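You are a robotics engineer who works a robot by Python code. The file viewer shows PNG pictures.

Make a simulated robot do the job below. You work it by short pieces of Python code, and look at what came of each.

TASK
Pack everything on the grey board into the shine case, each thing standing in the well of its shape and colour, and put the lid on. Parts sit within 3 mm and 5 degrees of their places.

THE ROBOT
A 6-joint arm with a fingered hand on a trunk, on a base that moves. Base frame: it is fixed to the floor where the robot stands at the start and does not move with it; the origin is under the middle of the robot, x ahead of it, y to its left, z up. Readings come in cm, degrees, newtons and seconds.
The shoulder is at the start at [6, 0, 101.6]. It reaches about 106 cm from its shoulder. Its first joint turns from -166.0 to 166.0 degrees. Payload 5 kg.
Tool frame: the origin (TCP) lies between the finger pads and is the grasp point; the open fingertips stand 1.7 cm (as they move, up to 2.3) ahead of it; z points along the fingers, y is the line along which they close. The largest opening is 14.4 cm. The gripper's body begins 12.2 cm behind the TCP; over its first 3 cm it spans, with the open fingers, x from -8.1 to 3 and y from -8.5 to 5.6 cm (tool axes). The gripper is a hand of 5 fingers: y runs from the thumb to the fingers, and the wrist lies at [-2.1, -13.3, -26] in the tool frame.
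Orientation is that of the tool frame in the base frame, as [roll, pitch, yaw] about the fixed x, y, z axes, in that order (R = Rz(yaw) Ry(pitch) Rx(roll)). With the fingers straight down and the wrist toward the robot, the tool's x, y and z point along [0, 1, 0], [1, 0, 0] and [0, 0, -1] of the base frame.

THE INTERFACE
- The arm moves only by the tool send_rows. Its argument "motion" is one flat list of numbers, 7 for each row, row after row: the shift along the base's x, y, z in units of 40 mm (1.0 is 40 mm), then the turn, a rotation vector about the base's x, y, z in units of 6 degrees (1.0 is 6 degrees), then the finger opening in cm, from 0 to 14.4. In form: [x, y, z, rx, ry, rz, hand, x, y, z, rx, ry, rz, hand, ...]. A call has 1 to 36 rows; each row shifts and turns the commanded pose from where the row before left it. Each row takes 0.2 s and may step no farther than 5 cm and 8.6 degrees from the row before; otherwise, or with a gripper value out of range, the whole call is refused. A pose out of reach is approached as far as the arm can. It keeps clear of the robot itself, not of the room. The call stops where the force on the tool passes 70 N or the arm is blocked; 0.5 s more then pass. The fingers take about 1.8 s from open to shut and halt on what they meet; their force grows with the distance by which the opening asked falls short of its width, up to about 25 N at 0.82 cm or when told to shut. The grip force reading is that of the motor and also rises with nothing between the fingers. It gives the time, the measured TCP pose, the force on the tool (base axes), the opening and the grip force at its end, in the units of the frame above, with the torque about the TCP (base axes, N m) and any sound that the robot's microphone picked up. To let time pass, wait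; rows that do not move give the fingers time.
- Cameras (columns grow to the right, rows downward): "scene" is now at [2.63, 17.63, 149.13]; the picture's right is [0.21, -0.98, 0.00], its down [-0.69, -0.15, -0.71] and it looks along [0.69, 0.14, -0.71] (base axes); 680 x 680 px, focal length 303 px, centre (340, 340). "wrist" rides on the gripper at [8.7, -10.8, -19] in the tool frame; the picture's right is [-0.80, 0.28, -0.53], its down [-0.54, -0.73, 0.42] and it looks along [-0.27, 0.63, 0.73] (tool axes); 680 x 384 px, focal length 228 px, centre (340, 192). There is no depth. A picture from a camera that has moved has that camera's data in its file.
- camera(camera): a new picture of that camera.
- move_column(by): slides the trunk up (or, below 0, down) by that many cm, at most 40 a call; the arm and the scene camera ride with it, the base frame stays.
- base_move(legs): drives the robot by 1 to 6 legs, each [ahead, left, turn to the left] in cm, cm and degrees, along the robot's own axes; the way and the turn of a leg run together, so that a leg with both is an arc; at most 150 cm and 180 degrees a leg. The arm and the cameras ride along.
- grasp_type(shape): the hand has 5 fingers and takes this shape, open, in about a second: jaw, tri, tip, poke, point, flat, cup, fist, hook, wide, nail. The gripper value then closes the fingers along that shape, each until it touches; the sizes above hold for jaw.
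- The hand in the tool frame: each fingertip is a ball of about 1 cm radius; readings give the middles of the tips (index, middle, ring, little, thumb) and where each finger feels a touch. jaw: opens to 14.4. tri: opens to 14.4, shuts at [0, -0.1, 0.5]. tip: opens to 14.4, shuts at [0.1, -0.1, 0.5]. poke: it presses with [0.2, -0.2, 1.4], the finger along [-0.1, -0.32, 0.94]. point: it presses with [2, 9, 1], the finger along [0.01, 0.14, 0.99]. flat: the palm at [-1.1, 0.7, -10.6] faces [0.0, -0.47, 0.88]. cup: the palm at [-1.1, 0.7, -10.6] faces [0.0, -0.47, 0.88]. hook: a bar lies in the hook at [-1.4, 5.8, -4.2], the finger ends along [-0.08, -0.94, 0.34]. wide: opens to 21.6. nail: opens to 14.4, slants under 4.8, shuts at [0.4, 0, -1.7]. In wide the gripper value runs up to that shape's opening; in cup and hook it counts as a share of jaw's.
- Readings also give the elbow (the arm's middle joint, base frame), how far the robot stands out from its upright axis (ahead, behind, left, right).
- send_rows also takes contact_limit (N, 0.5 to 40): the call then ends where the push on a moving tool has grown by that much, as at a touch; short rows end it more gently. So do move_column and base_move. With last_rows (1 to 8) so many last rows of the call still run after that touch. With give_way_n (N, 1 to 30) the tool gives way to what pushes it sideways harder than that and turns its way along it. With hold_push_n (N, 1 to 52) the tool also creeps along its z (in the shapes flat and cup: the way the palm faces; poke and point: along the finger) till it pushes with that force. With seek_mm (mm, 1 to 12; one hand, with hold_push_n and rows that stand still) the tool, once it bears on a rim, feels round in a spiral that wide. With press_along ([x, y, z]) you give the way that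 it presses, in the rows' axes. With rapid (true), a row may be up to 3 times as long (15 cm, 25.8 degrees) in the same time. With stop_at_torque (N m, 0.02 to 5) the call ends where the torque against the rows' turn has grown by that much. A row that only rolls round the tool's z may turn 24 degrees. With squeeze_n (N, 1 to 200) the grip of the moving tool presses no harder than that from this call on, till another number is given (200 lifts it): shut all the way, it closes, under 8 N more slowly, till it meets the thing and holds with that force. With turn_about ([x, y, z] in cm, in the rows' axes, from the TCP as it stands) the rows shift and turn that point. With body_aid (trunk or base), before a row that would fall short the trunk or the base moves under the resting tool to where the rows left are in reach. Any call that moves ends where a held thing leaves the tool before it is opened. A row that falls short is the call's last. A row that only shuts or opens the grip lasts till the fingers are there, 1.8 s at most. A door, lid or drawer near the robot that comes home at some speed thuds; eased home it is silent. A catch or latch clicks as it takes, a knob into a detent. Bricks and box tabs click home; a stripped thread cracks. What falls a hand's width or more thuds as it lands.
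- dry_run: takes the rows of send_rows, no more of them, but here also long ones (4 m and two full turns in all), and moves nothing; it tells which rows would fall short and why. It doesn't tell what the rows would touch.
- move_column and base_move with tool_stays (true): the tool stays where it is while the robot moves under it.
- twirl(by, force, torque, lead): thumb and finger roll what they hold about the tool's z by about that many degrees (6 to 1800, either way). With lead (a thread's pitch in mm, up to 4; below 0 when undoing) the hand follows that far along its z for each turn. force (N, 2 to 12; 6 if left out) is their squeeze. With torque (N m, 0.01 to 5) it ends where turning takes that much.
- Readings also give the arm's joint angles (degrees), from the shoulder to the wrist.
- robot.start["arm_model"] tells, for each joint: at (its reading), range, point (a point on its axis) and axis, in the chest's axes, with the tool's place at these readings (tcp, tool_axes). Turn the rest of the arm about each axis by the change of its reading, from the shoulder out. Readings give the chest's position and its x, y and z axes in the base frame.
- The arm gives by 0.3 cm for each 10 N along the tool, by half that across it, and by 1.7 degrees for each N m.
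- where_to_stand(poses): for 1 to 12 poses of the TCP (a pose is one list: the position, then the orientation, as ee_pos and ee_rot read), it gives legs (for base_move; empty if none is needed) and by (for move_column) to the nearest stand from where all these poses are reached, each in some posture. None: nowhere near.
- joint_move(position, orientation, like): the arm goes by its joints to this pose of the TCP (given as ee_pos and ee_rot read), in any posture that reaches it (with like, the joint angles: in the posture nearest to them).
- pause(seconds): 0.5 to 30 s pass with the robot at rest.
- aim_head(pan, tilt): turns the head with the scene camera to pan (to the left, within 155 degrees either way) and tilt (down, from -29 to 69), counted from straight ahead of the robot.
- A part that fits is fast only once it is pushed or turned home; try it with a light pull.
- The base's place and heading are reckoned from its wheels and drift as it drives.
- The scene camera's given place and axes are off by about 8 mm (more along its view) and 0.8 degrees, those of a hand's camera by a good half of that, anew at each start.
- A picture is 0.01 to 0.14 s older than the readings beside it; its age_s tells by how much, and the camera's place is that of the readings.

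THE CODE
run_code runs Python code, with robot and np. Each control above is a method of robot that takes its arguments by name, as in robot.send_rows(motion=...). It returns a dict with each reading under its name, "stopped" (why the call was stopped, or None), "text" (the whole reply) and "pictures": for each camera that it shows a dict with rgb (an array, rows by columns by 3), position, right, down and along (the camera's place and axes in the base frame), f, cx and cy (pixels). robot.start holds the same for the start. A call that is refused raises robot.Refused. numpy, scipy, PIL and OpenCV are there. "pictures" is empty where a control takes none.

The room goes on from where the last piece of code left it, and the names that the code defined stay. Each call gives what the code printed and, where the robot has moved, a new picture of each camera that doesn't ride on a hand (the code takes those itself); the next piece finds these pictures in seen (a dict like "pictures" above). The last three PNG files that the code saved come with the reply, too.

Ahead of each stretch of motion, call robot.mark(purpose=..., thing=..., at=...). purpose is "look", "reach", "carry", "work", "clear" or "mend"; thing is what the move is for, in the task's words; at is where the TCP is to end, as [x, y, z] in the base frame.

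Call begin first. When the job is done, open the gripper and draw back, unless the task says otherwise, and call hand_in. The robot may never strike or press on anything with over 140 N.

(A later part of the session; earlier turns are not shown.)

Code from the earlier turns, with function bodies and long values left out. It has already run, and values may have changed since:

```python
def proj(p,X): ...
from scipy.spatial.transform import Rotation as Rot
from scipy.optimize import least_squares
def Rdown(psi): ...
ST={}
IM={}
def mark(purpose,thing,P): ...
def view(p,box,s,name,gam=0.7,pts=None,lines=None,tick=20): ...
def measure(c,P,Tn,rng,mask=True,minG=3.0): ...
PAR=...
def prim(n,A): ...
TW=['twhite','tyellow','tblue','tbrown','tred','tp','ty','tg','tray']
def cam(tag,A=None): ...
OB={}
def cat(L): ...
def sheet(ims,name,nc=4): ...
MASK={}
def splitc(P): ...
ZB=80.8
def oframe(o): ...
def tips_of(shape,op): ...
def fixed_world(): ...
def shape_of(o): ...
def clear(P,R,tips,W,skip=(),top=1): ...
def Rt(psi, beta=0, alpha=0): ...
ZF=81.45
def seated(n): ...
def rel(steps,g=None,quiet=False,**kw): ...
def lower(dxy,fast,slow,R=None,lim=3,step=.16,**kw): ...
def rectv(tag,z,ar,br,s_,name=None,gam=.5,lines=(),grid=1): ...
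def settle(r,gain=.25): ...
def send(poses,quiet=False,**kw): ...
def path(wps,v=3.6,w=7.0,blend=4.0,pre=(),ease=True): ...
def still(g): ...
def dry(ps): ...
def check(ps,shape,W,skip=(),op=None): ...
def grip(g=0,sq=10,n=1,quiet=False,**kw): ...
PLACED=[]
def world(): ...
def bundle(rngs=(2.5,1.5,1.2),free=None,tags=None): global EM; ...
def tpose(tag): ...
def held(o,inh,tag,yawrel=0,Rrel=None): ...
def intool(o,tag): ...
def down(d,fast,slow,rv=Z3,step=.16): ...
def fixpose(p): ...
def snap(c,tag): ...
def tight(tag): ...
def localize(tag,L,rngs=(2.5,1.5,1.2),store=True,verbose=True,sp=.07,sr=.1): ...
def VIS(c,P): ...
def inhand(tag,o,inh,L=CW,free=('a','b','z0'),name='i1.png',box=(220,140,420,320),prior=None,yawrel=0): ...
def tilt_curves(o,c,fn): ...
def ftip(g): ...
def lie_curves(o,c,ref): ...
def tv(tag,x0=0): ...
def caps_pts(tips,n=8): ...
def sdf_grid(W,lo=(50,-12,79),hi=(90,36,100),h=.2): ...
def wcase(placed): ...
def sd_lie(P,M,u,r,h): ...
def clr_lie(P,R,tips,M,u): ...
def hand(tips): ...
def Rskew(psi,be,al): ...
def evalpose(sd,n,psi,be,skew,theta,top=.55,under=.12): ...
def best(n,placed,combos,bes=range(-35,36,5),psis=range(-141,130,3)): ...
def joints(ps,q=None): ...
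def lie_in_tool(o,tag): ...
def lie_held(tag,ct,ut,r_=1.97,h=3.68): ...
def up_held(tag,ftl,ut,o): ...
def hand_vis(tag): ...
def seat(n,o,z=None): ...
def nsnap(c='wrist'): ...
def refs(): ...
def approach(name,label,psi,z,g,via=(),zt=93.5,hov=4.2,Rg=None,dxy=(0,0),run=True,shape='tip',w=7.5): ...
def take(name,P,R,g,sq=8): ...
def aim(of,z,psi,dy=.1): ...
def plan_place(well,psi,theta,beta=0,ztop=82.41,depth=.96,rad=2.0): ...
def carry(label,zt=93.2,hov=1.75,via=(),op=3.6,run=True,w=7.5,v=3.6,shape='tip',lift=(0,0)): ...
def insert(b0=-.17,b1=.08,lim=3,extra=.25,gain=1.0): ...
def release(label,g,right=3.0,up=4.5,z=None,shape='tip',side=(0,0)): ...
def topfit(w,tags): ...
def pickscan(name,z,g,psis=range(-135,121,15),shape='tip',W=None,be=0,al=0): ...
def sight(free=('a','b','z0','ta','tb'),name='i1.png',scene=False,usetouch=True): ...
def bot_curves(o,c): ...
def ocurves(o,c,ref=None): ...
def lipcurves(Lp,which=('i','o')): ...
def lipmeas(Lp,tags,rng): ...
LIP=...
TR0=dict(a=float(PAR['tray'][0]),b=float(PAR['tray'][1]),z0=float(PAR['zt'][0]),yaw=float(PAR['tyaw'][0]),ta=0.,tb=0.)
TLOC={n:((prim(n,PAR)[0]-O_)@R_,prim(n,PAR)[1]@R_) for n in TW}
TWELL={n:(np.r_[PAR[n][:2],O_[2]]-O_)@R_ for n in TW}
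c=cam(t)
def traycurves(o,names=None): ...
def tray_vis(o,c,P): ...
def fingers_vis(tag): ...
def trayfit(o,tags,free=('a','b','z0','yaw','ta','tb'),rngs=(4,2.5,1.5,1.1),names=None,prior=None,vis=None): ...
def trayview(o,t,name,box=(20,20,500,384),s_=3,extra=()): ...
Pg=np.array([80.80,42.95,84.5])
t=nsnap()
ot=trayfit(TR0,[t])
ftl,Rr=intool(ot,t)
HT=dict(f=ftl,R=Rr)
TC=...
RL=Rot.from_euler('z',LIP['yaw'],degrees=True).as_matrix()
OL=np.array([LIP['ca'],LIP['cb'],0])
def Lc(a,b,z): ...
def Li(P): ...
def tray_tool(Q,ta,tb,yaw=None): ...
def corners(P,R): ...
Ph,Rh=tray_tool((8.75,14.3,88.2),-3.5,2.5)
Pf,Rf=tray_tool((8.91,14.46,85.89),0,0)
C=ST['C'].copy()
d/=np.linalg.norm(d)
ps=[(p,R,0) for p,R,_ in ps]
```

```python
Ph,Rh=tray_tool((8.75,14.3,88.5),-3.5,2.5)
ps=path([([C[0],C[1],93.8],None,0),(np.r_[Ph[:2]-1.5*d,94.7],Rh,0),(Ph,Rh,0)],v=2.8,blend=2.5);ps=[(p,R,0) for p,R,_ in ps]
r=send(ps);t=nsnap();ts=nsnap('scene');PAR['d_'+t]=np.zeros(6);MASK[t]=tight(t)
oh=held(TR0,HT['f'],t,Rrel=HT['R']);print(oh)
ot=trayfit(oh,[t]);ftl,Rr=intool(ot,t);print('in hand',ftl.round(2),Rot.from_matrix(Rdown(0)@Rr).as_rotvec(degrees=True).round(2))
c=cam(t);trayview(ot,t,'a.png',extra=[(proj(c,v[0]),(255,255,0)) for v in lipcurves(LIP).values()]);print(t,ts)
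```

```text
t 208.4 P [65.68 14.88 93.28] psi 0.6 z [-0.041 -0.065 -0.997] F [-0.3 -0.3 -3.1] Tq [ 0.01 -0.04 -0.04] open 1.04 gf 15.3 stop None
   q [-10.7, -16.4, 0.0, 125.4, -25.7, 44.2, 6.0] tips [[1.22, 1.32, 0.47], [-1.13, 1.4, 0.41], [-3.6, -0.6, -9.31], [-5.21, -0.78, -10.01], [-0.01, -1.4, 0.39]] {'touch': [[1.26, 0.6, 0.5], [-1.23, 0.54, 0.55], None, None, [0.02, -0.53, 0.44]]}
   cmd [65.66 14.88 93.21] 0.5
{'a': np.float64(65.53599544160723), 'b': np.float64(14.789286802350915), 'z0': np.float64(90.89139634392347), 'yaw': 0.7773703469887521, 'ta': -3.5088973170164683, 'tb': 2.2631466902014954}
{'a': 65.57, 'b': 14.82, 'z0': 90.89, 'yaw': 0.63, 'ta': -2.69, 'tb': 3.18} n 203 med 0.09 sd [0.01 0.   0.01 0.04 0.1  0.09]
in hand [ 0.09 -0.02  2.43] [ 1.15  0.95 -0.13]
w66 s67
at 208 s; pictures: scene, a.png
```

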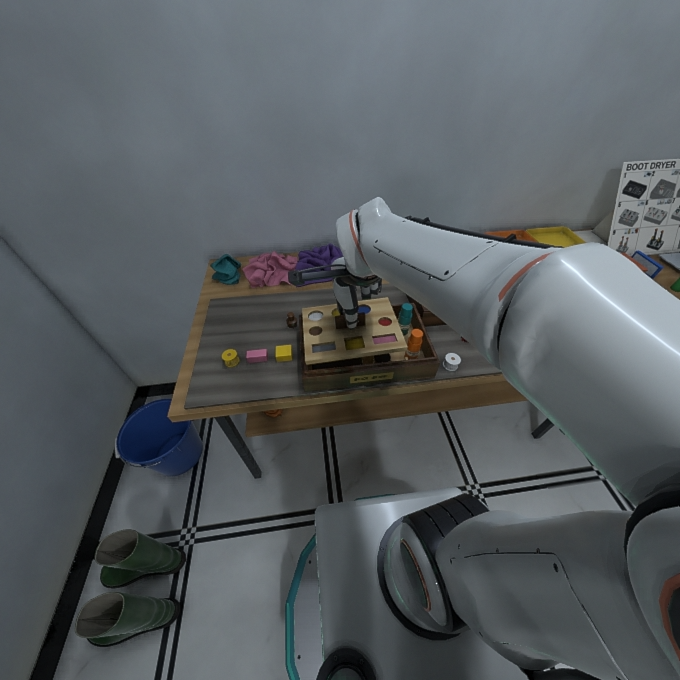

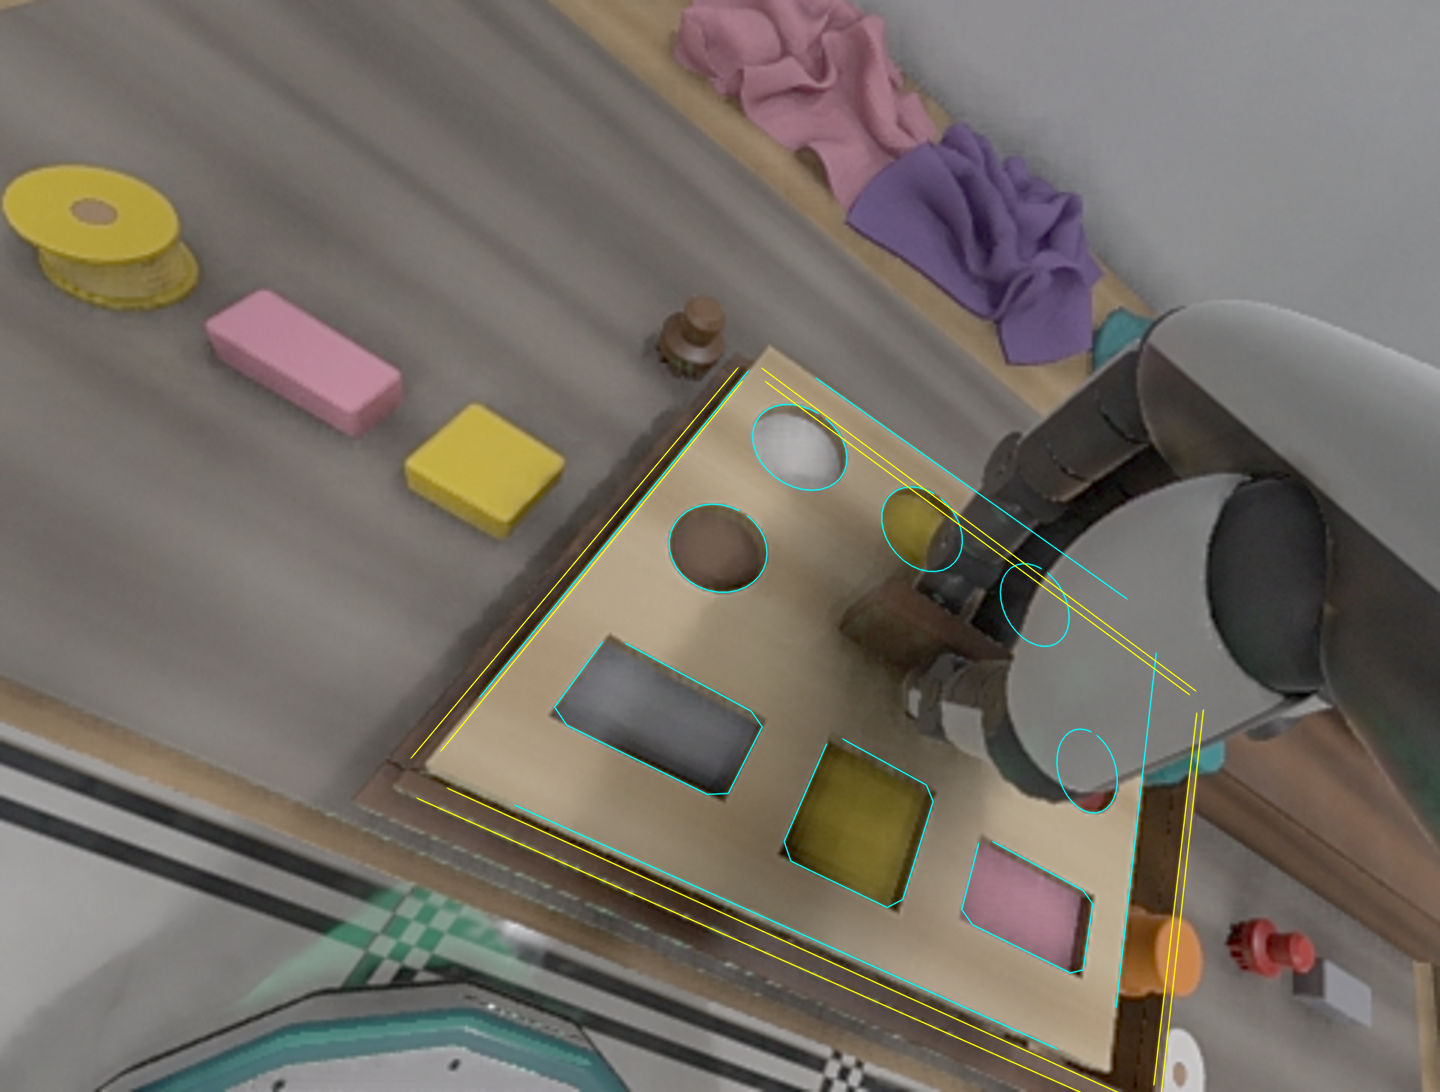

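```python
def tray_hides(o,c,P,m=.06):
    O,R=oframe(o);D=c['position']-P;D/=np.linalg.norm(D,axis=1)[:,None];Q=(P[:,None]+np.arange(.1,9,.1)[None,:,None]*D[:,None]-O)@R
    return ((np.abs(Q[...,0])<8.91+m)&(np.abs(Q[...,1])<11.02+m)&(Q[...,2]<0)&(Q[...,2]>-1.2)).any(1)
def loc2(tag,getE,rngs=(2.,1.4,1.1),sp=.07,sr=.1):
    """localise a picture by any curves: getE(c) gives a list of (P,Tn,visible)"""
    d=np.zeros(6);A=dict(PAR)
    for rng in rngs:
        A['d_'+tag]=d;c=cam(tag,A);E=[]
        for P,Tn,vis in getE(c):
            ok,q,nr,G=measure(c,P,Tn,rng,MASK.get(tag,True),minG=2);ok&=vis
            if ok.sum()>2: E.append((P[ok],q[ok],nr[ok],np.clip(G[ok]/10,.3,1)))
        P,q,nr,G=[np.concatenate([e[i] for e in E]) for i in range(4)]
        def f(x):
            A['d_'+tag]=x;e=((proj(cam(tag,A),P)-q)*nr).sum(1)/.3*G
            return np.r_[np.sign(e)*np.sqrt(np.log1p(e*e))*.5,x/np.array([sp]*3+[sr]*3)]
        d=least_squares(f,d).x
    A['d_'+tag]=d;PAR['d_'+tag]=d;c=cam(tag);print(tag,'d',d.round(2),'n',len(P),'med %.2f'%np.median(np.abs(((proj(c,P)-q)*nr).sum(1))),[(len(e[0]),round(float(np.median(((proj(c,e[0])-e[1])*e[2]).sum(1))),2)) for e in E]);return d
def lipE(c,o=None,things=()):
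    out=[]
    for n,(P,Tn) in lipcurves(LIP).items():
        v=fingers_vis(c['tag'])(c,P)
        if o is not None: v&=~tray_hides(o,c,P)
        if n[1:]=='right': v&=np.abs(Li(P)[:,0])<2.2
        out.append((P,Tn,v))
    for n in things:
        P,Tn=cat(ocurves(OB[n],c));out.append((P,Tn,VIS(c,P)))
    return out
for th in((),('yellow','pink','syellow')):
    loc2(t,lambda c:lipE(c,ot,th));oh=held(TR0,ftl,t,Rrel=Rr);O,R=oframe(oh);print({k:Li(O+R@v).round(2) for k,v in TC.items()},'yaw %.2f'%oh['yaw'])
c=cam(t);ex=[(proj(c,v[0]),(255,255,0)) for v in lipcurves(LIP).values()]
a=view(c,(130,125,300,310),4.6,None,gam=.45,tick=0);b=view(c,(130,125,300,310),4.6,None,gam=.45,tick=0,lines=ex);sheet([a,b],'a.png',2)
a=view(c,(130,260,430,384),5,None,gam=.45,tick=0);b=view(c,(130,260,430,384),5,None,gam=.45,tick=0,lines=ex);sheet([a,b],'b.png',1)
```

```text
w66 d [-0.    0.09  0.05 -0.    0.   -0.05] n 96 med 0.28 [(33, 0.21), (6, -0.11), (30, -0.37), (22, 0.12), (5, 0.01)]
{'BL': array([ 8.77, 14.48, 88.73]), 'FL': array([-9.02, 14.46, 89.73]), 'BR': array([ 8.85, -7.53, 89.75]), 'FR': array([-8.94, -7.55, 90.75])} yaw 0.58
w66 d [-0.03  0.1   0.05  0.02  0.09  0.1 ] n 257 med 0.18 [(32, -0.33), (6, -0.14), (30, -0.2), (22, 0.02), (5, -0.01), (50, 0.06), (51, 0.05), (61, 0.06)]
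{'BL': array([ 8.71, 14.51, 88.73]), 'FL': array([-9.08, 14.45, 89.76]), 'BR': array([ 8.85, -7.5 , 89.74]), 'FR': array([-8.94, -7.57, 90.77])} yaw 0.73
at 208 s; pictures: a.png, b.png
```

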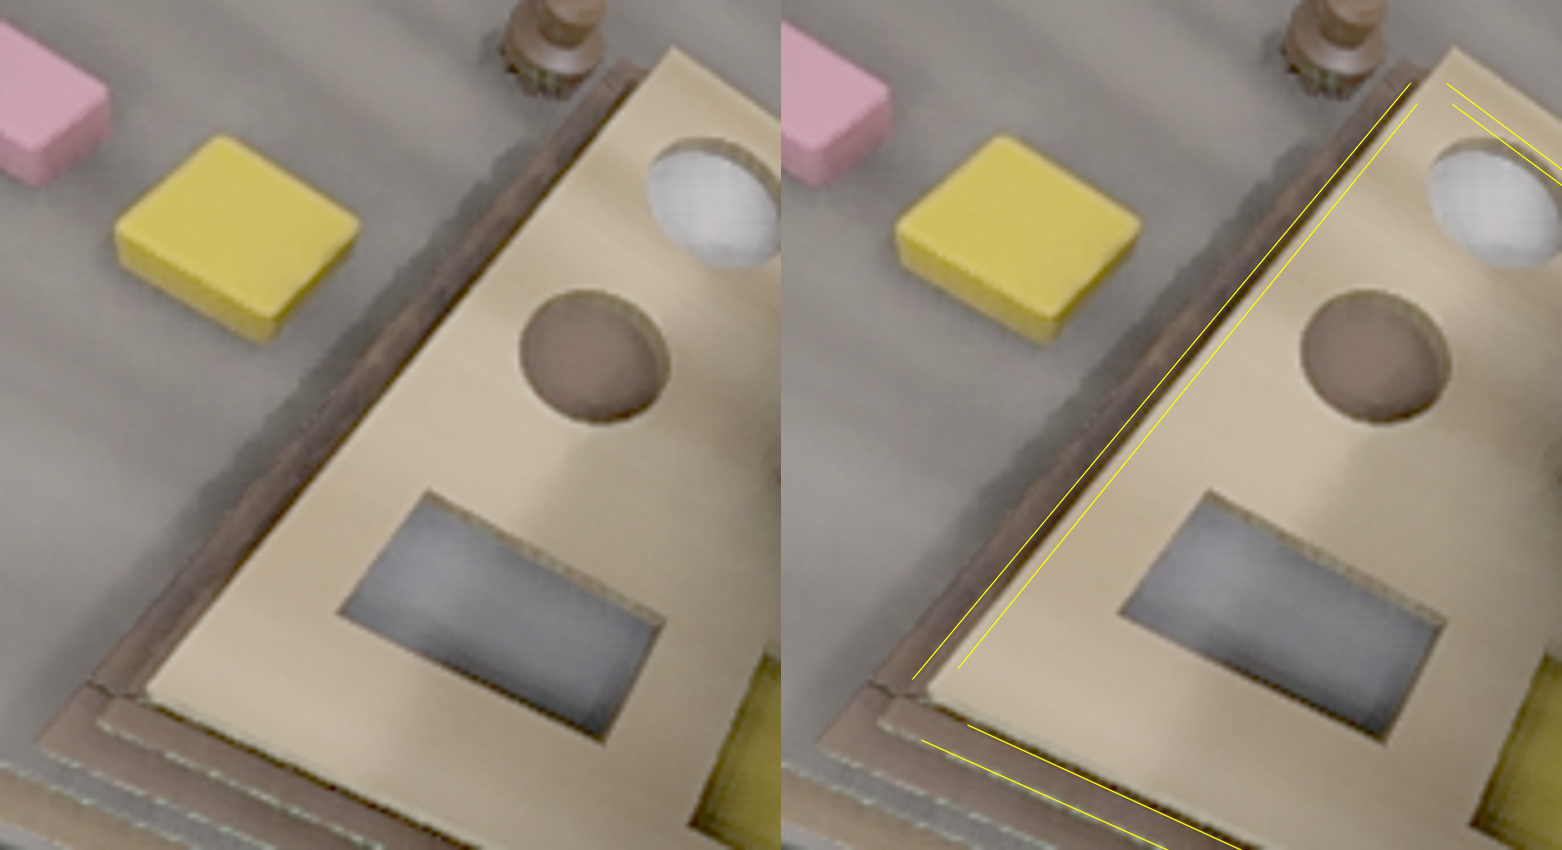

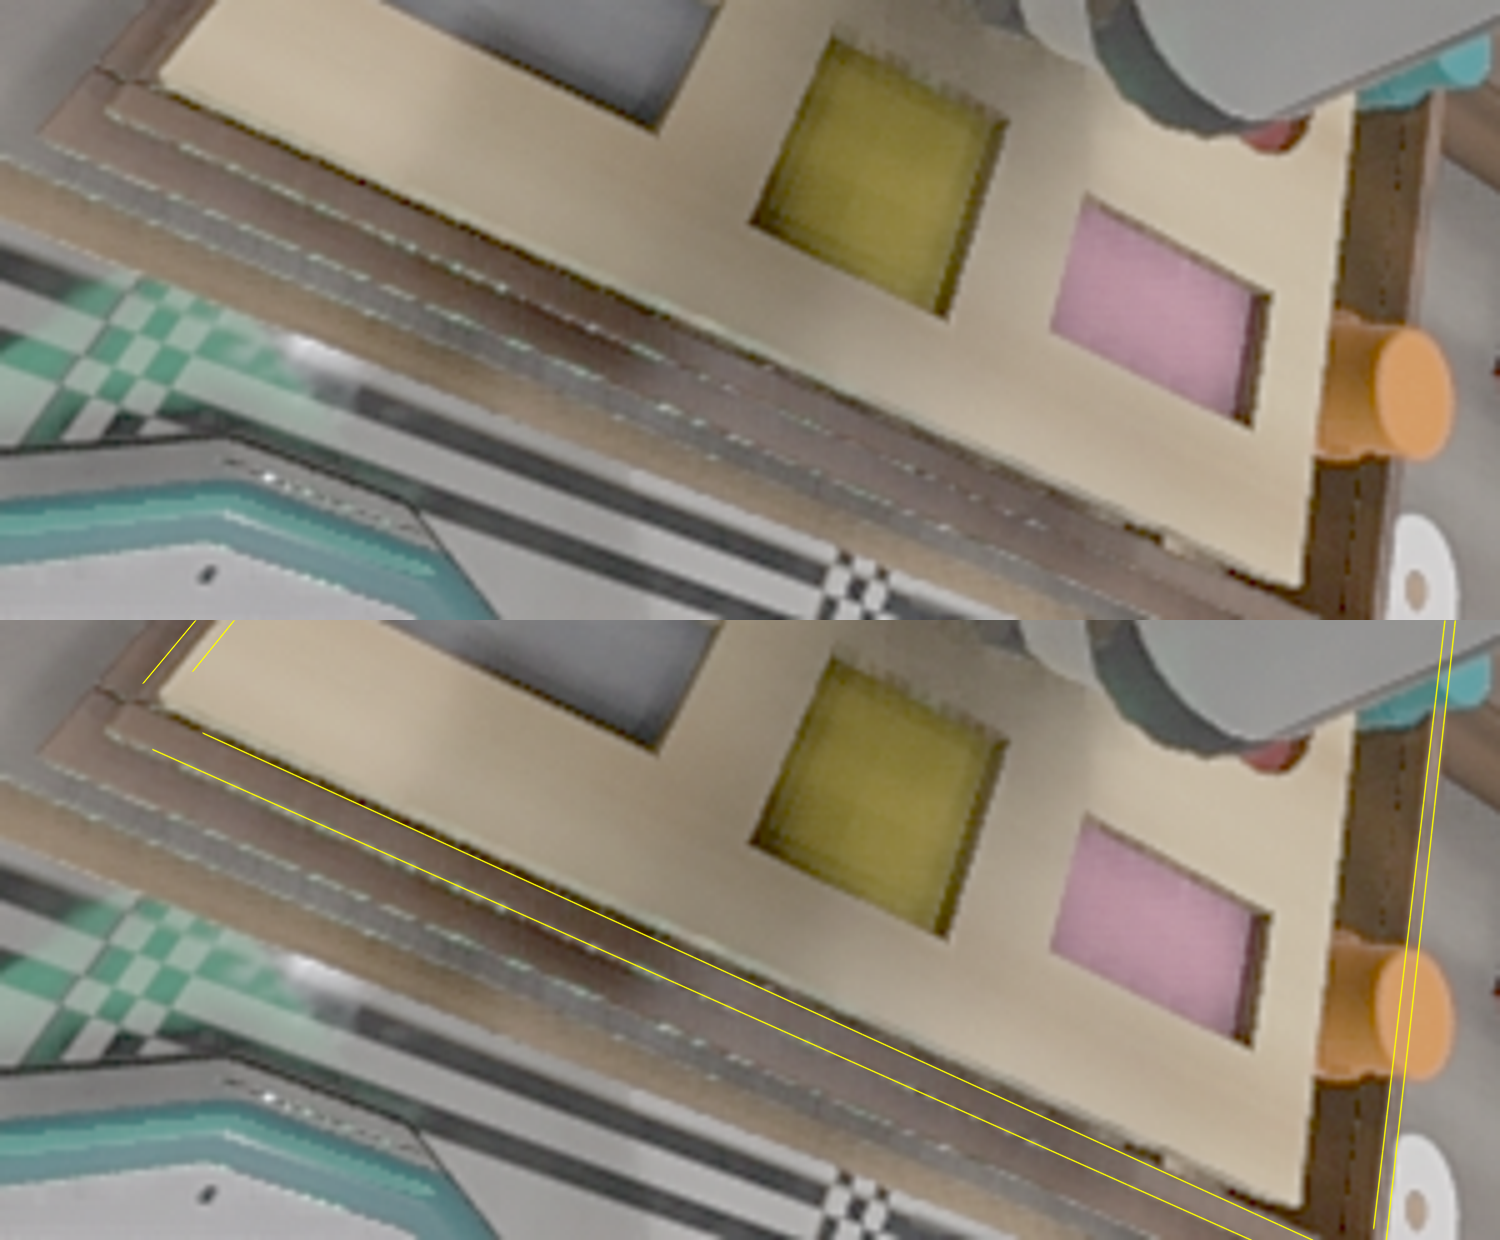

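```python
loc2(t,lambda c:lipE(c,ot,('yellow','pink','syellow')));d1=PAR['d_'+t].copy();d2=loc2(t,lambda c:lipE(c,ot,()));PAR['d_'+t]=(d1+d2)/2
HT.update(f=ftl,R=Rr);onow=held(TR0,ftl,t,Rrel=Rr);On,Rn=oframe(onow);C0,CR0=ST['C'].copy(),ST['CR'].copy()
def tray_cmd(Q,ta,tb):
    _,R=oframe(dict(a=0,b=0,z0=0,ta=ta,tb=tb,yaw=LIP['yaw']));O=Lc(*Q)-R@TC['BL'];M=R@Rn.T;return (O+M@(C0-On),M@CR0,0)
seq=[((8.75,14.38,88.25),-2.7,3.2),((8.75,14.35,87.85),-2.7,3.2),((8.75,14.35,87.6),-2.7,3.2),((8.76,14.35,87.38),-2.7,3.2),((8.83,14.40,87.18),-2.7,3.2),((8.91,14.46,86.98),-2.7,3.2),((8.95,14.49,86.78),-2.7,3.2),((8.95,14.49,86.58),-2.7,3.2),((8.94,14.49,86.38),-2.7,3.2),
 ((8.92,14.47,86.24),-2.4,2.8),((8.91,14.46,86.14),-1.9,2.2),((8.91,14.46,86.06),-1.4,1.6),((8.91,14.46,86.0),-.9,1.0),((8.91,14.46,85.96),-.4,.45),((8.91,14.46,85.9),0,0),((8.91,14.46,85.76),0,0)]
ps=[tray_cmd(*s_) for s_ in seq];print(np.array([p for p,R,g in ps]).round(2))
mark('carry','tray',ps[-2][0]);r=send(ps,contact_limit=3.5)
t=nsnap();PAR['d_'+t]=np.zeros(6);MASK[t]=tight(t);oh=held(TR0,HT['f'],t,Rrel=HT['R']);ot=trayfit(oh,[t]);ftl,Rr=intool(ot,t);print('in hand',ftl.round(2),Rot.from_matrix(Rdown(0)@Rr).as_rotvec(degrees=True).round(2))
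loc2(t,lambda c:lipE(c,ot,('yellow','pink','syellow')));oh=held(TR0,ftl,t,Rrel=Rr);O,R=oframe(oh);print({k:Li(O+R@v).round(2) for k,v in TC.items()},'yaw %.2f'%oh['yaw'])
c=cam(t);view(c,(100,100,460,384),4,'a.png',gam=.5,tick=0);
```

```text
w66 d [-0.03  0.1   0.05  0.02  0.09  0.1 ] n 257 med 0.18 [(32, -0.33), (6, -0.14), (30, -0.2), (22, 0.02), (5, -0.01), (50, 0.06), (51, 0.05), (61, 0.06)]
w66 d [-0.    0.09  0.05 -0.    0.   -0.05] n 96 med 0.28 [(33, 0.21), (6, -0.11), (30, -0.37), (22, 0.12), (5, 0.01)]
[[65.62 14.8  92.73]
 [65.63 14.77 92.33]
 [65.63 14.77 92.08]
 [65.64 14.77 91.86]
 [65.7  14.82 91.66]
 [65.78 14.88 91.46]
 [65.82 14.91 91.26]
 [65.82 14.91 91.06]
 [65.81 14.91 90.86]
 [65.76 14.87 90.6 ]
 [65.71 14.82 90.31]
 [65.67 14.78 90.04]
 [65.63 14.75 89.79]
 [65.59 14.72 89.57]
 [65.56 14.69 89.36]
 [65.56 14.69 89.22]]
t 212.2 P [65.65 14.74 89.56] psi 0.5 z [ 0.012 -0.021 -1.   ] F [ 0.5  0.  -2.2] Tq [ 0.   -0.06  0.  ] open 1.04 gf 15.9 stop stopped in row 16: the force on the tool changed by as much as was asked; the commanded pose now lies on the row's line, as far along as the tool got
   q [-8.9, -16.8, 0.0, 132.2, -21.6, 32.4, 9.7] tips [[1.16, 1.32, 0.51], [-1.29, 1.28, 0.5], [-3.6, -0.6, -9.31], [-5.21, -0.78, -10.01], [0.01, -1.55, 0.45]] {'touch': [[1.21, 0.6, 0.48], [-1.32, 0.6, 0.53], None, None, [-0.03, -0.56, 0.42]]}
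   cmd [65.59 14.72 89.57] 0.3
{'a': 65.56, 'b': 14.82, 'z0': 87.04, 'yaw': 0.25, 'ta': 0.07, 'tb': 0.07} n 208 med 0.08 sd [0.01 0.   0.01 0.04 0.09 0.1 ]
in hand [ 0.07 -0.02  2.43] [ 1.33  0.74 -0.17]
w68 d [ 0.06 -0.01  0.17  0.06  0.02  0.02] n 285 med 0.17 [(13, -0.13), (24, 0.28), (22, -0.31), (5, -0.54), (13, 0.27), (23, -0.24), (22, 0.14), (5, 0.07), (49, 0.05), (52, 0.02), (57, 0.14)]
{'BL': array([ 8.98, 14.41, 86.02]), 'FL': array([-8.84, 14.46, 86.04]), 'BR': array([ 8.91, -7.63, 85.97]), 'FR': array([-8.91, -7.58, 86.  ])} yaw 0.27
at 212 s; pictures: scene, a.png
```

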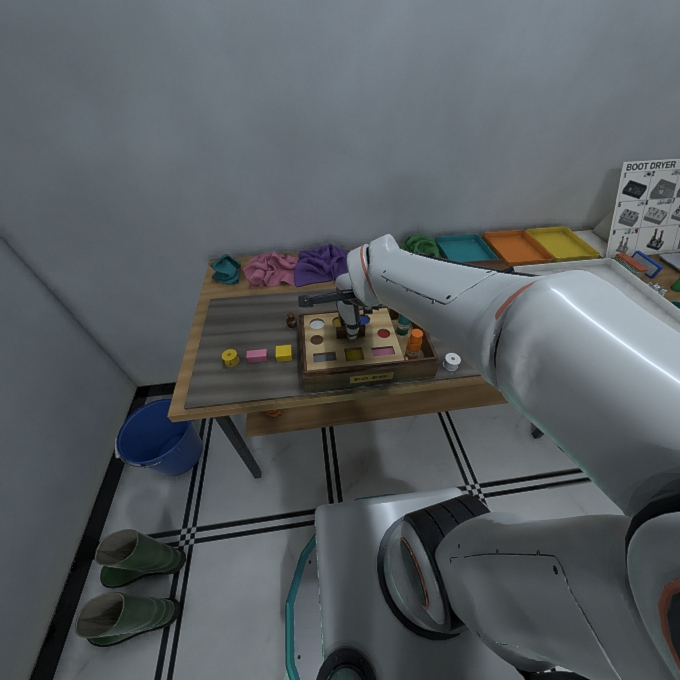

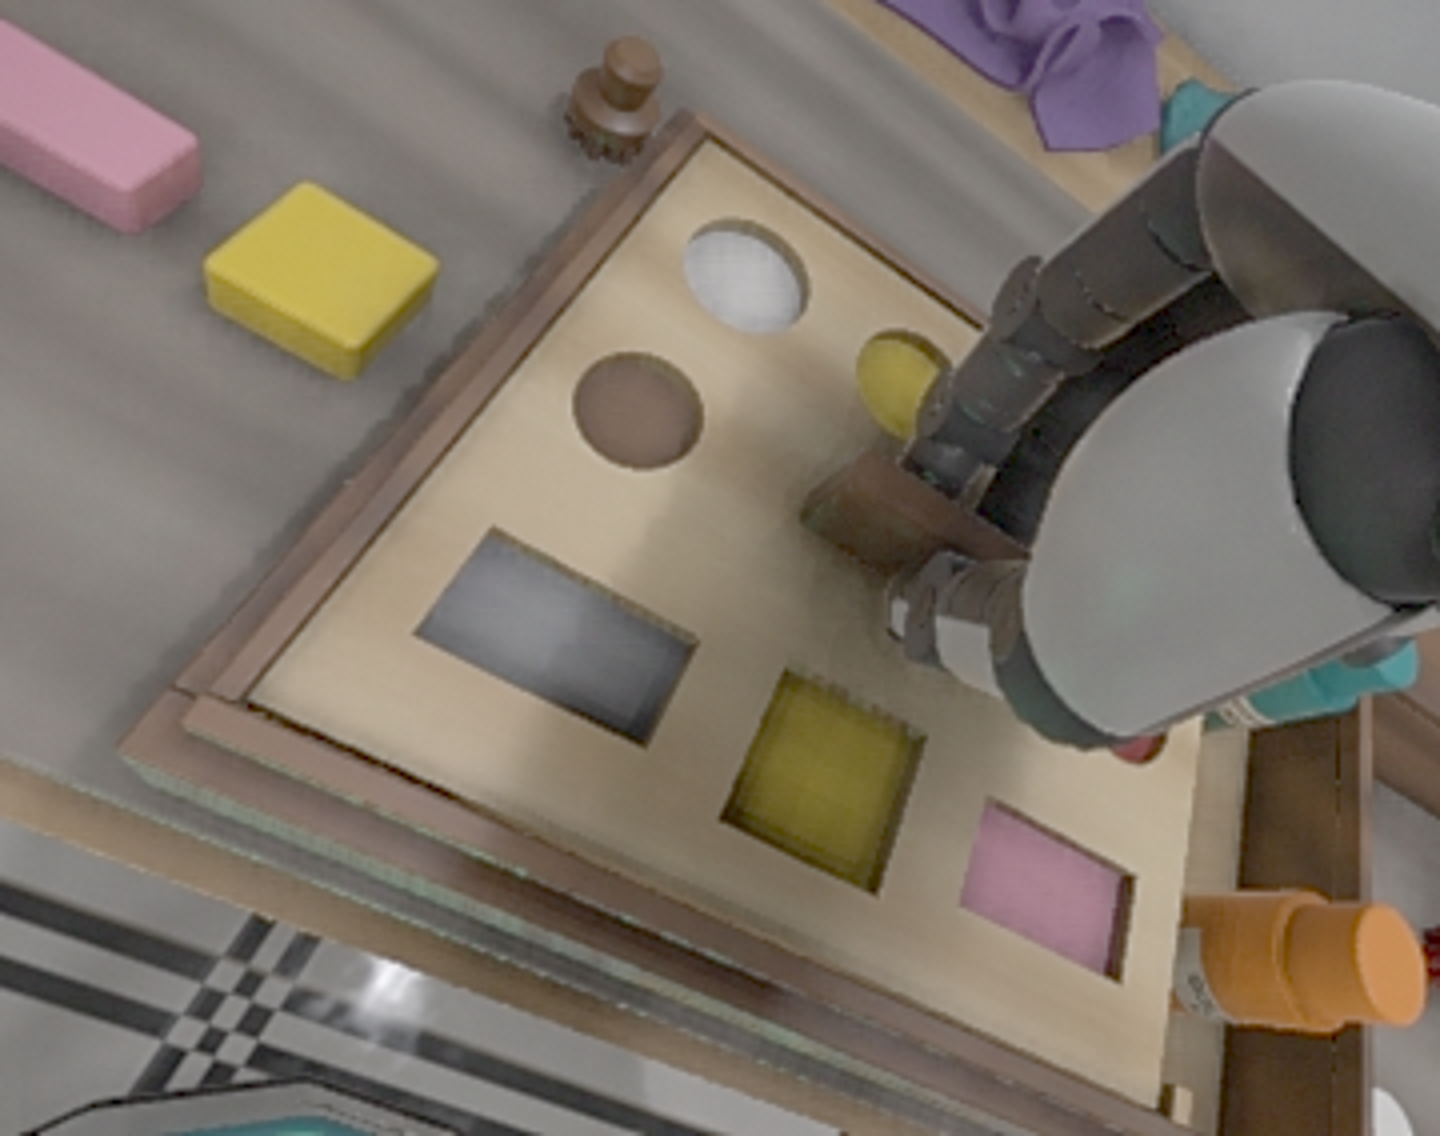

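```python
def set_tray(o):
    global TRN
    TRN=dict(o);O,R=oframe(o);PAR['zt']=np.array([O[2]]);PAR['tyaw']=np.array([o['yaw']])
    for n in TW: PAR[n]=np.r_[(O+R@TWELL[n])[:2],PAR[n][2:]]
set_tray(dict(a=65.62,b=14.82,z0=87.12,yaw=.3,ta=0.,tb=0.))
TD=.72
def seated(n):
    if n in('wbr','wbk'): return ('box',PAR[n][0],PAR[n][1],3.6,11.8,PAR['cyaw'][0],ZF,ZF+3.6)
    if n in('wteal','worange'): return ('cyl',PAR[n][0],PAR[n][1],1.57,ZF,ZF+9.75)
    z=PAR['zt'][0]-TD
    if n in('tp','ty','tg'): return ('box',PAR[n][0],PAR[n][1],PAR[n][2]-.2,PAR[n][3]-.2,PAR['tyaw'][0],z,z+2.44)
    if n in('twhite','tyellow','tblue'): return ('cyl',PAR[n][0],PAR[n][1],1.8,z,z+2.8)
    if n in('tred','tbrown'): return ('cyl',PAR[n][0],PAR[n][1],1.48,z,z+2.4)
    return ('cyl',PAR[n][0],PAR[n][1],1.97,ZF,ZF+3.75)
def world(placed=None,gone=()):
    placed=PLACED if placed is None else placed
    W=fixed_world();W.update({n:shape_of(o) for n,o in OB.items() if n not in gone});W.update({n:seated(n) for n in placed if n[0]=='t' or n in('wteal','worange')})
    zt=PAR['zt'][0]
    for n in('tred','tbrown'):
        if n in placed: W[n+'k']=('cyl',PAR[n][0],PAR[n][1],1.0,zt,zt-TD+4.05)
    for n in('rsmall','bsmall'):
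        if n in W: o=OB[n];W[n]=('cyl',o['a'],o['b'],1.48,ZB,ZB+2.4);W[n+'k']=('cyl',o['a'],o['b'],1.0,ZB,ZB+4.05)
    if 'lid' in OB: W['lidgrip']=('box',82.7,-21.6,4,14,.6,87,90.5)
    W['tray']=('box',*PAR['tray'][:4],PAR['tyaw'][0],zt-1.2,zt);W['trayh']=('box',*PAR['tray'][:2],1.02,6.9,PAR['tyaw'][0],zt,zt+3.4)
    return W
def refs(): return [n for n in TW if n not in PLACED]
for shape in('tip','tri'):
    for name,g in(('pink',3.4),('yellow',4.4),('grey',3.4)):
        W=world();W.pop(name);W.pop('board');o=OB[name]
        print(shape,name,[(be,*clear(np.array([o['a'],o['b'],83.25]),Rt(.5,be,0),tips_of(shape,g),W)) for be in(0,10,20,30,40)])
```

```text
tip pink [(0, 3.57, 'yellow', 'f2p'), (10, 3.75, 'yellow', 'f0d'), (20, 3.6, 'yellow', 'f0d'), (30, 3.47, 'yellow', 'f0d'), (40, 3.35, 'yellow', 'f0d')]
tip yellow [(0, -0.69, 'lip_left', 'f3p'), (10, 0.34, 'lip_left', 'f3p'), (20, 1.49, 'lip_left', 'f3p'), (30, 2.62, 'lip_left', 'f3p'), (40, 2.9, 'wall_left', 'f0d')]
tip grey [(0, -0.93, 'lid', 'f0p'), (10, -0.98, 'lid', 'f0p'), (20, -0.99, 'lid', 'f0p'), (30, -1.08, 'lid', 'f0p'), (40, -1.08, 'lid', 'f0p')]
tri pink [(0, 2.73, 'yellow', 'f1d'), (10, 2.6, 'yellow', 'f1d'), (20, 2.51, 'yellow', 'f1d'), (30, 2.46, 'yellow', 'f1d'), (40, 2.46, 'yellow', 'f1d')]
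tri yellow [(0, -0.69, 'lip_left', 'f3p'), (10, 0.34, 'lip_left', 'f3p'), (20, 1.49, 'lip_left', 'f3p'), (30, 1.99, 'wall_left', 'f1d'), (40, 1.98, 'wall_left', 'f1d')]
tri grey [(0, -1.11, 'lid', 'f1p'), (10, -1.07, 'lid', 'f1p'), (20, -1.08, 'lid', 'f1p'), (30, -1.14, 'lid', 'f0p'), (40, -1.22, 'lid', 'f0p')]
at 212 s; pictures: none, as the robot has not moved
```

```python
ZT=87.12
def blockpose(well,psi,be,al,hc,ta,tb,depth):
    """tool pose for a block in its well, lowest corner at that depth; ta,tb: block's tilt about a and b"""
    la,lb=PAR[well][2]-.2,PAR[well][3]-.2;_,Ro=oframe(dict(a=0,b=0,z0=0,ta=ta,tb=tb,yaw=.3))
    low=min((Ro@[sa*la/2,sb*lb/2,0])[2] for sa in(1,-1) for sb in(1,-1));O=np.array([*PAR[well][:2],ZT-depth-low])
    Rg=Rskew(psi,be,al);R=Ro@Rg;return O+Ro@[0,0,hc]-R@[0,-.1,.48],R
def maxdepth(well,shape,op,W,*a):
    for dpt in np.arange(.72,-.6,-.04):
        P,R=blockpose(well,*a,dpt);c1=clear(P,R,tips_of(shape,op),W);c0=clear(P,R,tips_of(shape,op-.45),W)
        if min(c1[0],c0[0])>=0: return round(dpt,2),min(c1,c0)
    return None,min(c1,c0)
W=world()
print('pink');
for be in(0,10,20):
  for ta,tb in((0,0),(3,4),(3,-4),(-3,4),(-3,-4)):
    P,R=blockpose('tp',0,be,0,1.95,ta,tb,.5);print(be,ta,tb,maxdepth('tp','tri',2.7,W,0,be,0,1.95,ta,tb),clear(P,R,tips_of('tri',2.7),W,top=4))
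print('grey')
for ta,tb in((0,0),(3,4),(3,-4),(-3,4),(-3,-4)):
    P,R=blockpose('tg',-90,0,0,1.95,ta,tb,.5);print(ta,tb,maxdepth('tg','tip',5.3,W,-90,0,0,1.95,ta,tb),clear(P,R,tips_of('tip',5.3),W,top=3),joints([(P,R,0)]*3)[-1])
print('yellow')
for be in(12,):
 for al in(0,-3):
  for tb in(0,-4,-7,-10,-13):
    P,R=blockpose('ty',0,be,al,1.98,0,tb,.4);print(be,al,tb,maxdepth('ty','tip',3.8,W,0,be,al,1.98,0,tb),clear(P,R,tips_of('tip',3.8),W,top=3))
print(Rskew(0,0,5)[:,2],Rskew(0,10,0)[:,2])
```

```text
pink
0 0 0 (np.float64(0.56), (0.02, 'tray', 'f1d')) [(0.08, 'tray', 'f1d'), (0.38, 'lip_front', 'td'), (1.12, 'wall_front', 'td'), (1.31, 'trayh', 'f0m')]
0 3 4 (np.float64(0.52), (0.03, 'tray', 'f1d')) [(0.05, 'tray', 'f1d'), (0.75, 'lip_front', 'td'), (1.47, 'trayh', 'f0m'), (1.52, 'wall_front', 'td')]
0 3 -4 (np.float64(0.72), (0.15, 'lip_front', 'td')) [(0.32, 'lip_front', 'td'), (0.37, 'tray', 'td'), (1.1, 'wall_front', 'td'), (1.59, 'ledge_front', 'td')]
0 -3 4 (np.float64(0.6), (0.0, 'tray', 'f0d')) [(0.1, 'tray', 'f0d'), (0.75, 'lip_front', 'td'), (1.05, 'trayh', 'f0m'), (1.52, 'wall_front', 'td')]
0 -3 -4 (np.float64(0.72), (0.15, 'tray', 'td')) [(0.32, 'lip_front', 'td'), (0.37, 'tray', 'td'), (1.1, 'wall_front', 'td'), (1.28, 'trayh', 'f0m')]
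10 0 0 (np.float64(0.4), (0.03, 'tray', 'f0d')) [(-0.07, 'tray', 'f0d'), (0.38, 'lip_front', 'td'), (0.89, 'trayh', 'f0m'), (1.12, 'wall_front', 'td')]
10 3 4 (np.float64(0.52), (0.0, 'tray', 'f0d')) [(0.02, 'tray', 'f0d'), (0.75, 'lip_front', 'td'), (1.07, 'trayh', 'f0m'), (1.52, 'wall_front', 'td')]
10 3 -4 (np.float64(0.72), (0.14, 'tray', 'f0d')) [(0.32, 'lip_front', 'td'), (0.37, 'tray', 'f0d'), (1.1, 'wall_front', 'td'), (1.32, 'trayh', 'f0m')]
10 -3 4 (np.float64(0.4), (0.01, 'tray', 'f0d')) [(-0.09, 'tray', 'f0d'), (0.61, 'trayh', 'f0m'), (0.76, 'lip_front', 'td'), (1.52, 'wall_front', 'td')]
10 -3 -4 (np.float64(0.72), (0.02, 'tray', 'f0d')) [(0.26, 'tray', 'f0d'), (0.32, 'lip_front', 'td'), (0.86, 'trayh', 'f0m'), (1.1, 'wall_front', 'td')]
20 0 0 (np.float64(0.24), (0.01, 'tray', 'f0d')) [(-0.25, 'tray', 'f0d'), (0.38, 'lip_front', 'td'), (0.41, 'trayh', 'f0m'), (1.12, 'wall_front', 'td')]
20 3 4 (np.float64(0.32), (0.02, 'tray', 'f0d')) [(-0.16, 'tray', 'f0d'), (0.61, 'trayh', 'f0m'), (0.76, 'lip_front', 'td'), (1.53, 'wall_front', 'td')]
20 3 -4 (np.float64(0.64), (0.03, 'tray', 'f0d')) [(0.18, 'tray', 'f0d'), (0.32, 'lip_front', 'td'), (0.89, 'trayh', 'f0m'), (1.1, 'wall_front', 'td')]
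20 -3 4 (np.float64(0.2), (0.03, 'tray', 'f0d')) [(-0.27, 'tray', 'f0d'), (0.1, 'trayh', 'f0p'), (0.76, 'lip_front', 'td'), (1.53, 'wall_front', 'td')]
20 -3 -4 (np.float64(0.56), (0.0, 'tray', 'f0d')) [(0.08, 'tray', 'f0d'), (0.33, 'lip_front', 'td'), (0.4, 'trayh', 'f0m'), (1.1, 'wall_front', 'td')]
grey
0 0 (np.float64(0.56), (0.02, 'tray', 'f0d')) [(0.08, 'tray', 'f0d'), (0.12, 'lip_left', 'td'), (0.96, 'wall_left', 'td')] [-36.   6. 110. -63. 107.  99.   0.]
3 4 (np.float64(0.56), (0.03, 'tray', 'f0d')) [(0.09, 'tray', 'f0d'), (0.53, 'lip_left', 'td'), (1.38, 'wall_left', 'td')] [-33.   7. 108. -61. 108.  93.   0.]
3 -4 (np.float64(0.56), (0.03, 'tray', 'f0d')) [(0.09, 'tray', 'f0d'), (0.53, 'lip_left', 'td'), (1.37, 'wall_left', 'td')] [-35.   2. 114. -61. 101. 104.   0.]
-3 4 (np.float64(0.6), (0.0, 'lip_left', 'td')) [(0.09, 'lip_left', 'td'), (0.33, 'tray', 'td'), (0.94, 'wall_left', 'td')] [-36.  10. 106. -67. 113.  93.   0.]
-3 -4 (np.float64(0.6), (-0.0, 'lip_left', 'td')) [(0.09, 'lip_left', 'td'), (0.33, 'tray', 'td'), (0.94, 'wall_left', 'td')] [-38.   5. 112. -67. 107. 104.   0.]
yellow
12 0 0 (None, (-0.26, 'trayh', 'f0m')) [(-0.9, 'trayh', 'f0m'), (0.18, 'lip_front', 'td'), (0.22, 'tray', 'f0d')]
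12 0 -4 (np.float64(-0.28), (0.0, 'trayh', 'f0m')) [(-0.38, 'trayh', 'f0m'), (0.06, 'lip_front', 'td'), (0.36, 'tray', 'td')]
12 0 -7 (np.float64(0.28), (0.01, 'trayh', 'f0m')) [(-0.05, 'trayh', 'f0m'), (-0.04, 'lip_front', 'td'), (0.29, 'tray', 'td')]
12 0 -10 (np.float64(0.24), (0.03, 'lip_front', 'td')) [(-0.13, 'lip_front', 'td'), (0.21, 'tray', 'td'), (0.29, 'trayh', 'f0m')]
12 0 -13 (np.float64(0.16), (0.02, 'lip_front', 'td')) [(-0.22, 'lip_front', 'td'), (0.12, 'tray', 'td'), (0.61, 'trayh', 'f0m')]
12 -3 0 (None, (-0.11, 'trayh', 'f0m')) [(-0.65, 'trayh', 'f0m'), (0.04, 'lip_front', 'td'), (0.29, 'tray', 'td')]
12 -3 -4 (np.float64(0.04), (0.02, 'trayh', 'f0m')) [(-0.18, 'trayh', 'f0m'), (-0.09, 'lip_front', 'td'), (0.2, 'tray', 'td')]
12 -3 -7 (np.float64(0.2), (0.01, 'lip_front', 'td')) [(-0.18, 'lip_front', 'td'), (0.13, 'tray', 'td'), (0.16, 'trayh', 'f0m')]
12 -3 -10 (np.float64(0.12), (0.0, 'lip_front', 'td')) [(-0.27, 'lip_front', 'td'), (0.05, 'tray', 'td'), (0.49, 'trayh', 'f0m')]
12 -3 -13 (np.float64(-0.0), (0.03, 'lip_front', 'td')) [(-0.36, 'lip_front', 'td'), (-0.03, 'tray', 'td'), (0.53, 'wall_front', 'td')]
[-0.08715574  0.         -0.9961947 ] [ 0.         -0.17364818 -0.98480775]
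at 212 s; pictures: none, as the robot has not moved
```

```python
C=ST['C'].copy();R=ST['CR'].copy();mark('clear','tray',C+[0,.8,4.2])
ps=[(C+[0,0,-.05],R,3.4),(C+[0,0,.2],R,3.4),(C+[0,0,1.2],R,3.4),(C+[0,.1,2.7],R,3.4),(C+[0,.4,3.8],R,3.4),(C+[0,.8,4.2],R,3.4)]
r=send(ps);t=nsnap();ts=nsnap('scene');PAR['d_'+t]=np.zeros(6);MASK[t]=tight(t)
ot=trayfit(TRN,[t]);loc2(t,lambda c:lipE(c,ot,('yellow','pink','syellow')));ot=trayfit(ot,[t],rngs=(1.5,1.1))
O,R=oframe(ot);print({k:Li(O+R@v).round(2) for k,v in TC.items()})
c=cam(t);trayview(ot,t,'a.png',box=(100,100,460,384),s_=4,extra=[(proj(c,v[0]),(255,255,0)) for v in lipcurves(LIP).values()]);print(t,ts)
```

```text
t 215.2 P [65.61 15.62 93.87] psi 0.5 z [ 0.012 -0.021 -1.   ] F [-0.6  0.5  0. ] Tq [ 0.03 -0.03  0.02] open 3.54 gf 0.1 stop None
   q [-10.4, -18.8, 0.0, 127.8, -23.0, 40.1, 7.4] tips [[1.21, 2.7, 0.47], [-1.26, 2.74, 0.51], [-3.56, -1.02, -7.88], [-5.32, -1.1, -8.78], [-0.01, -2.76, 0.48]] {}
   cmd [65.6  15.54 93.8 ] 0.4
{'a': 65.64, 'b': 14.85, 'z0': 87.14, 'yaw': 0.17, 'ta': 0.02, 'tb': 0.05} n 225 med 0.07 sd [0.01 0.   0.01 0.04 0.11 0.11]
w69 d [-0.02 -0.02  0.08 -0.01  0.02  0.04] n 299 med 0.16 [(13, -0.0), (30, 0.5), (22, 0.98), (6, -0.1), (13, -0.02), (24, -0.07), (22, -0.06), (5, -0.08), (48, 0.01), (52, 0.01), (64, 0.01)]
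{'a': 65.61, 'b': 14.83, 'z0': 87.22, 'yaw': 0.21, 'ta': 0.02, 'tb': 0.07} n 225 med 0.07 sd [0.01 0.   0.01 0.04 0.11 0.11]
{'BL': array([ 8.98, 14.42, 86.01]), 'FL': array([-8.84, 14.5 , 86.03]), 'BR': array([ 8.89, -7.62, 86.  ]), 'FR': array([-8.93, -7.54, 86.02])}
w69 s70
at 215 s; pictures: scene, a.png
```

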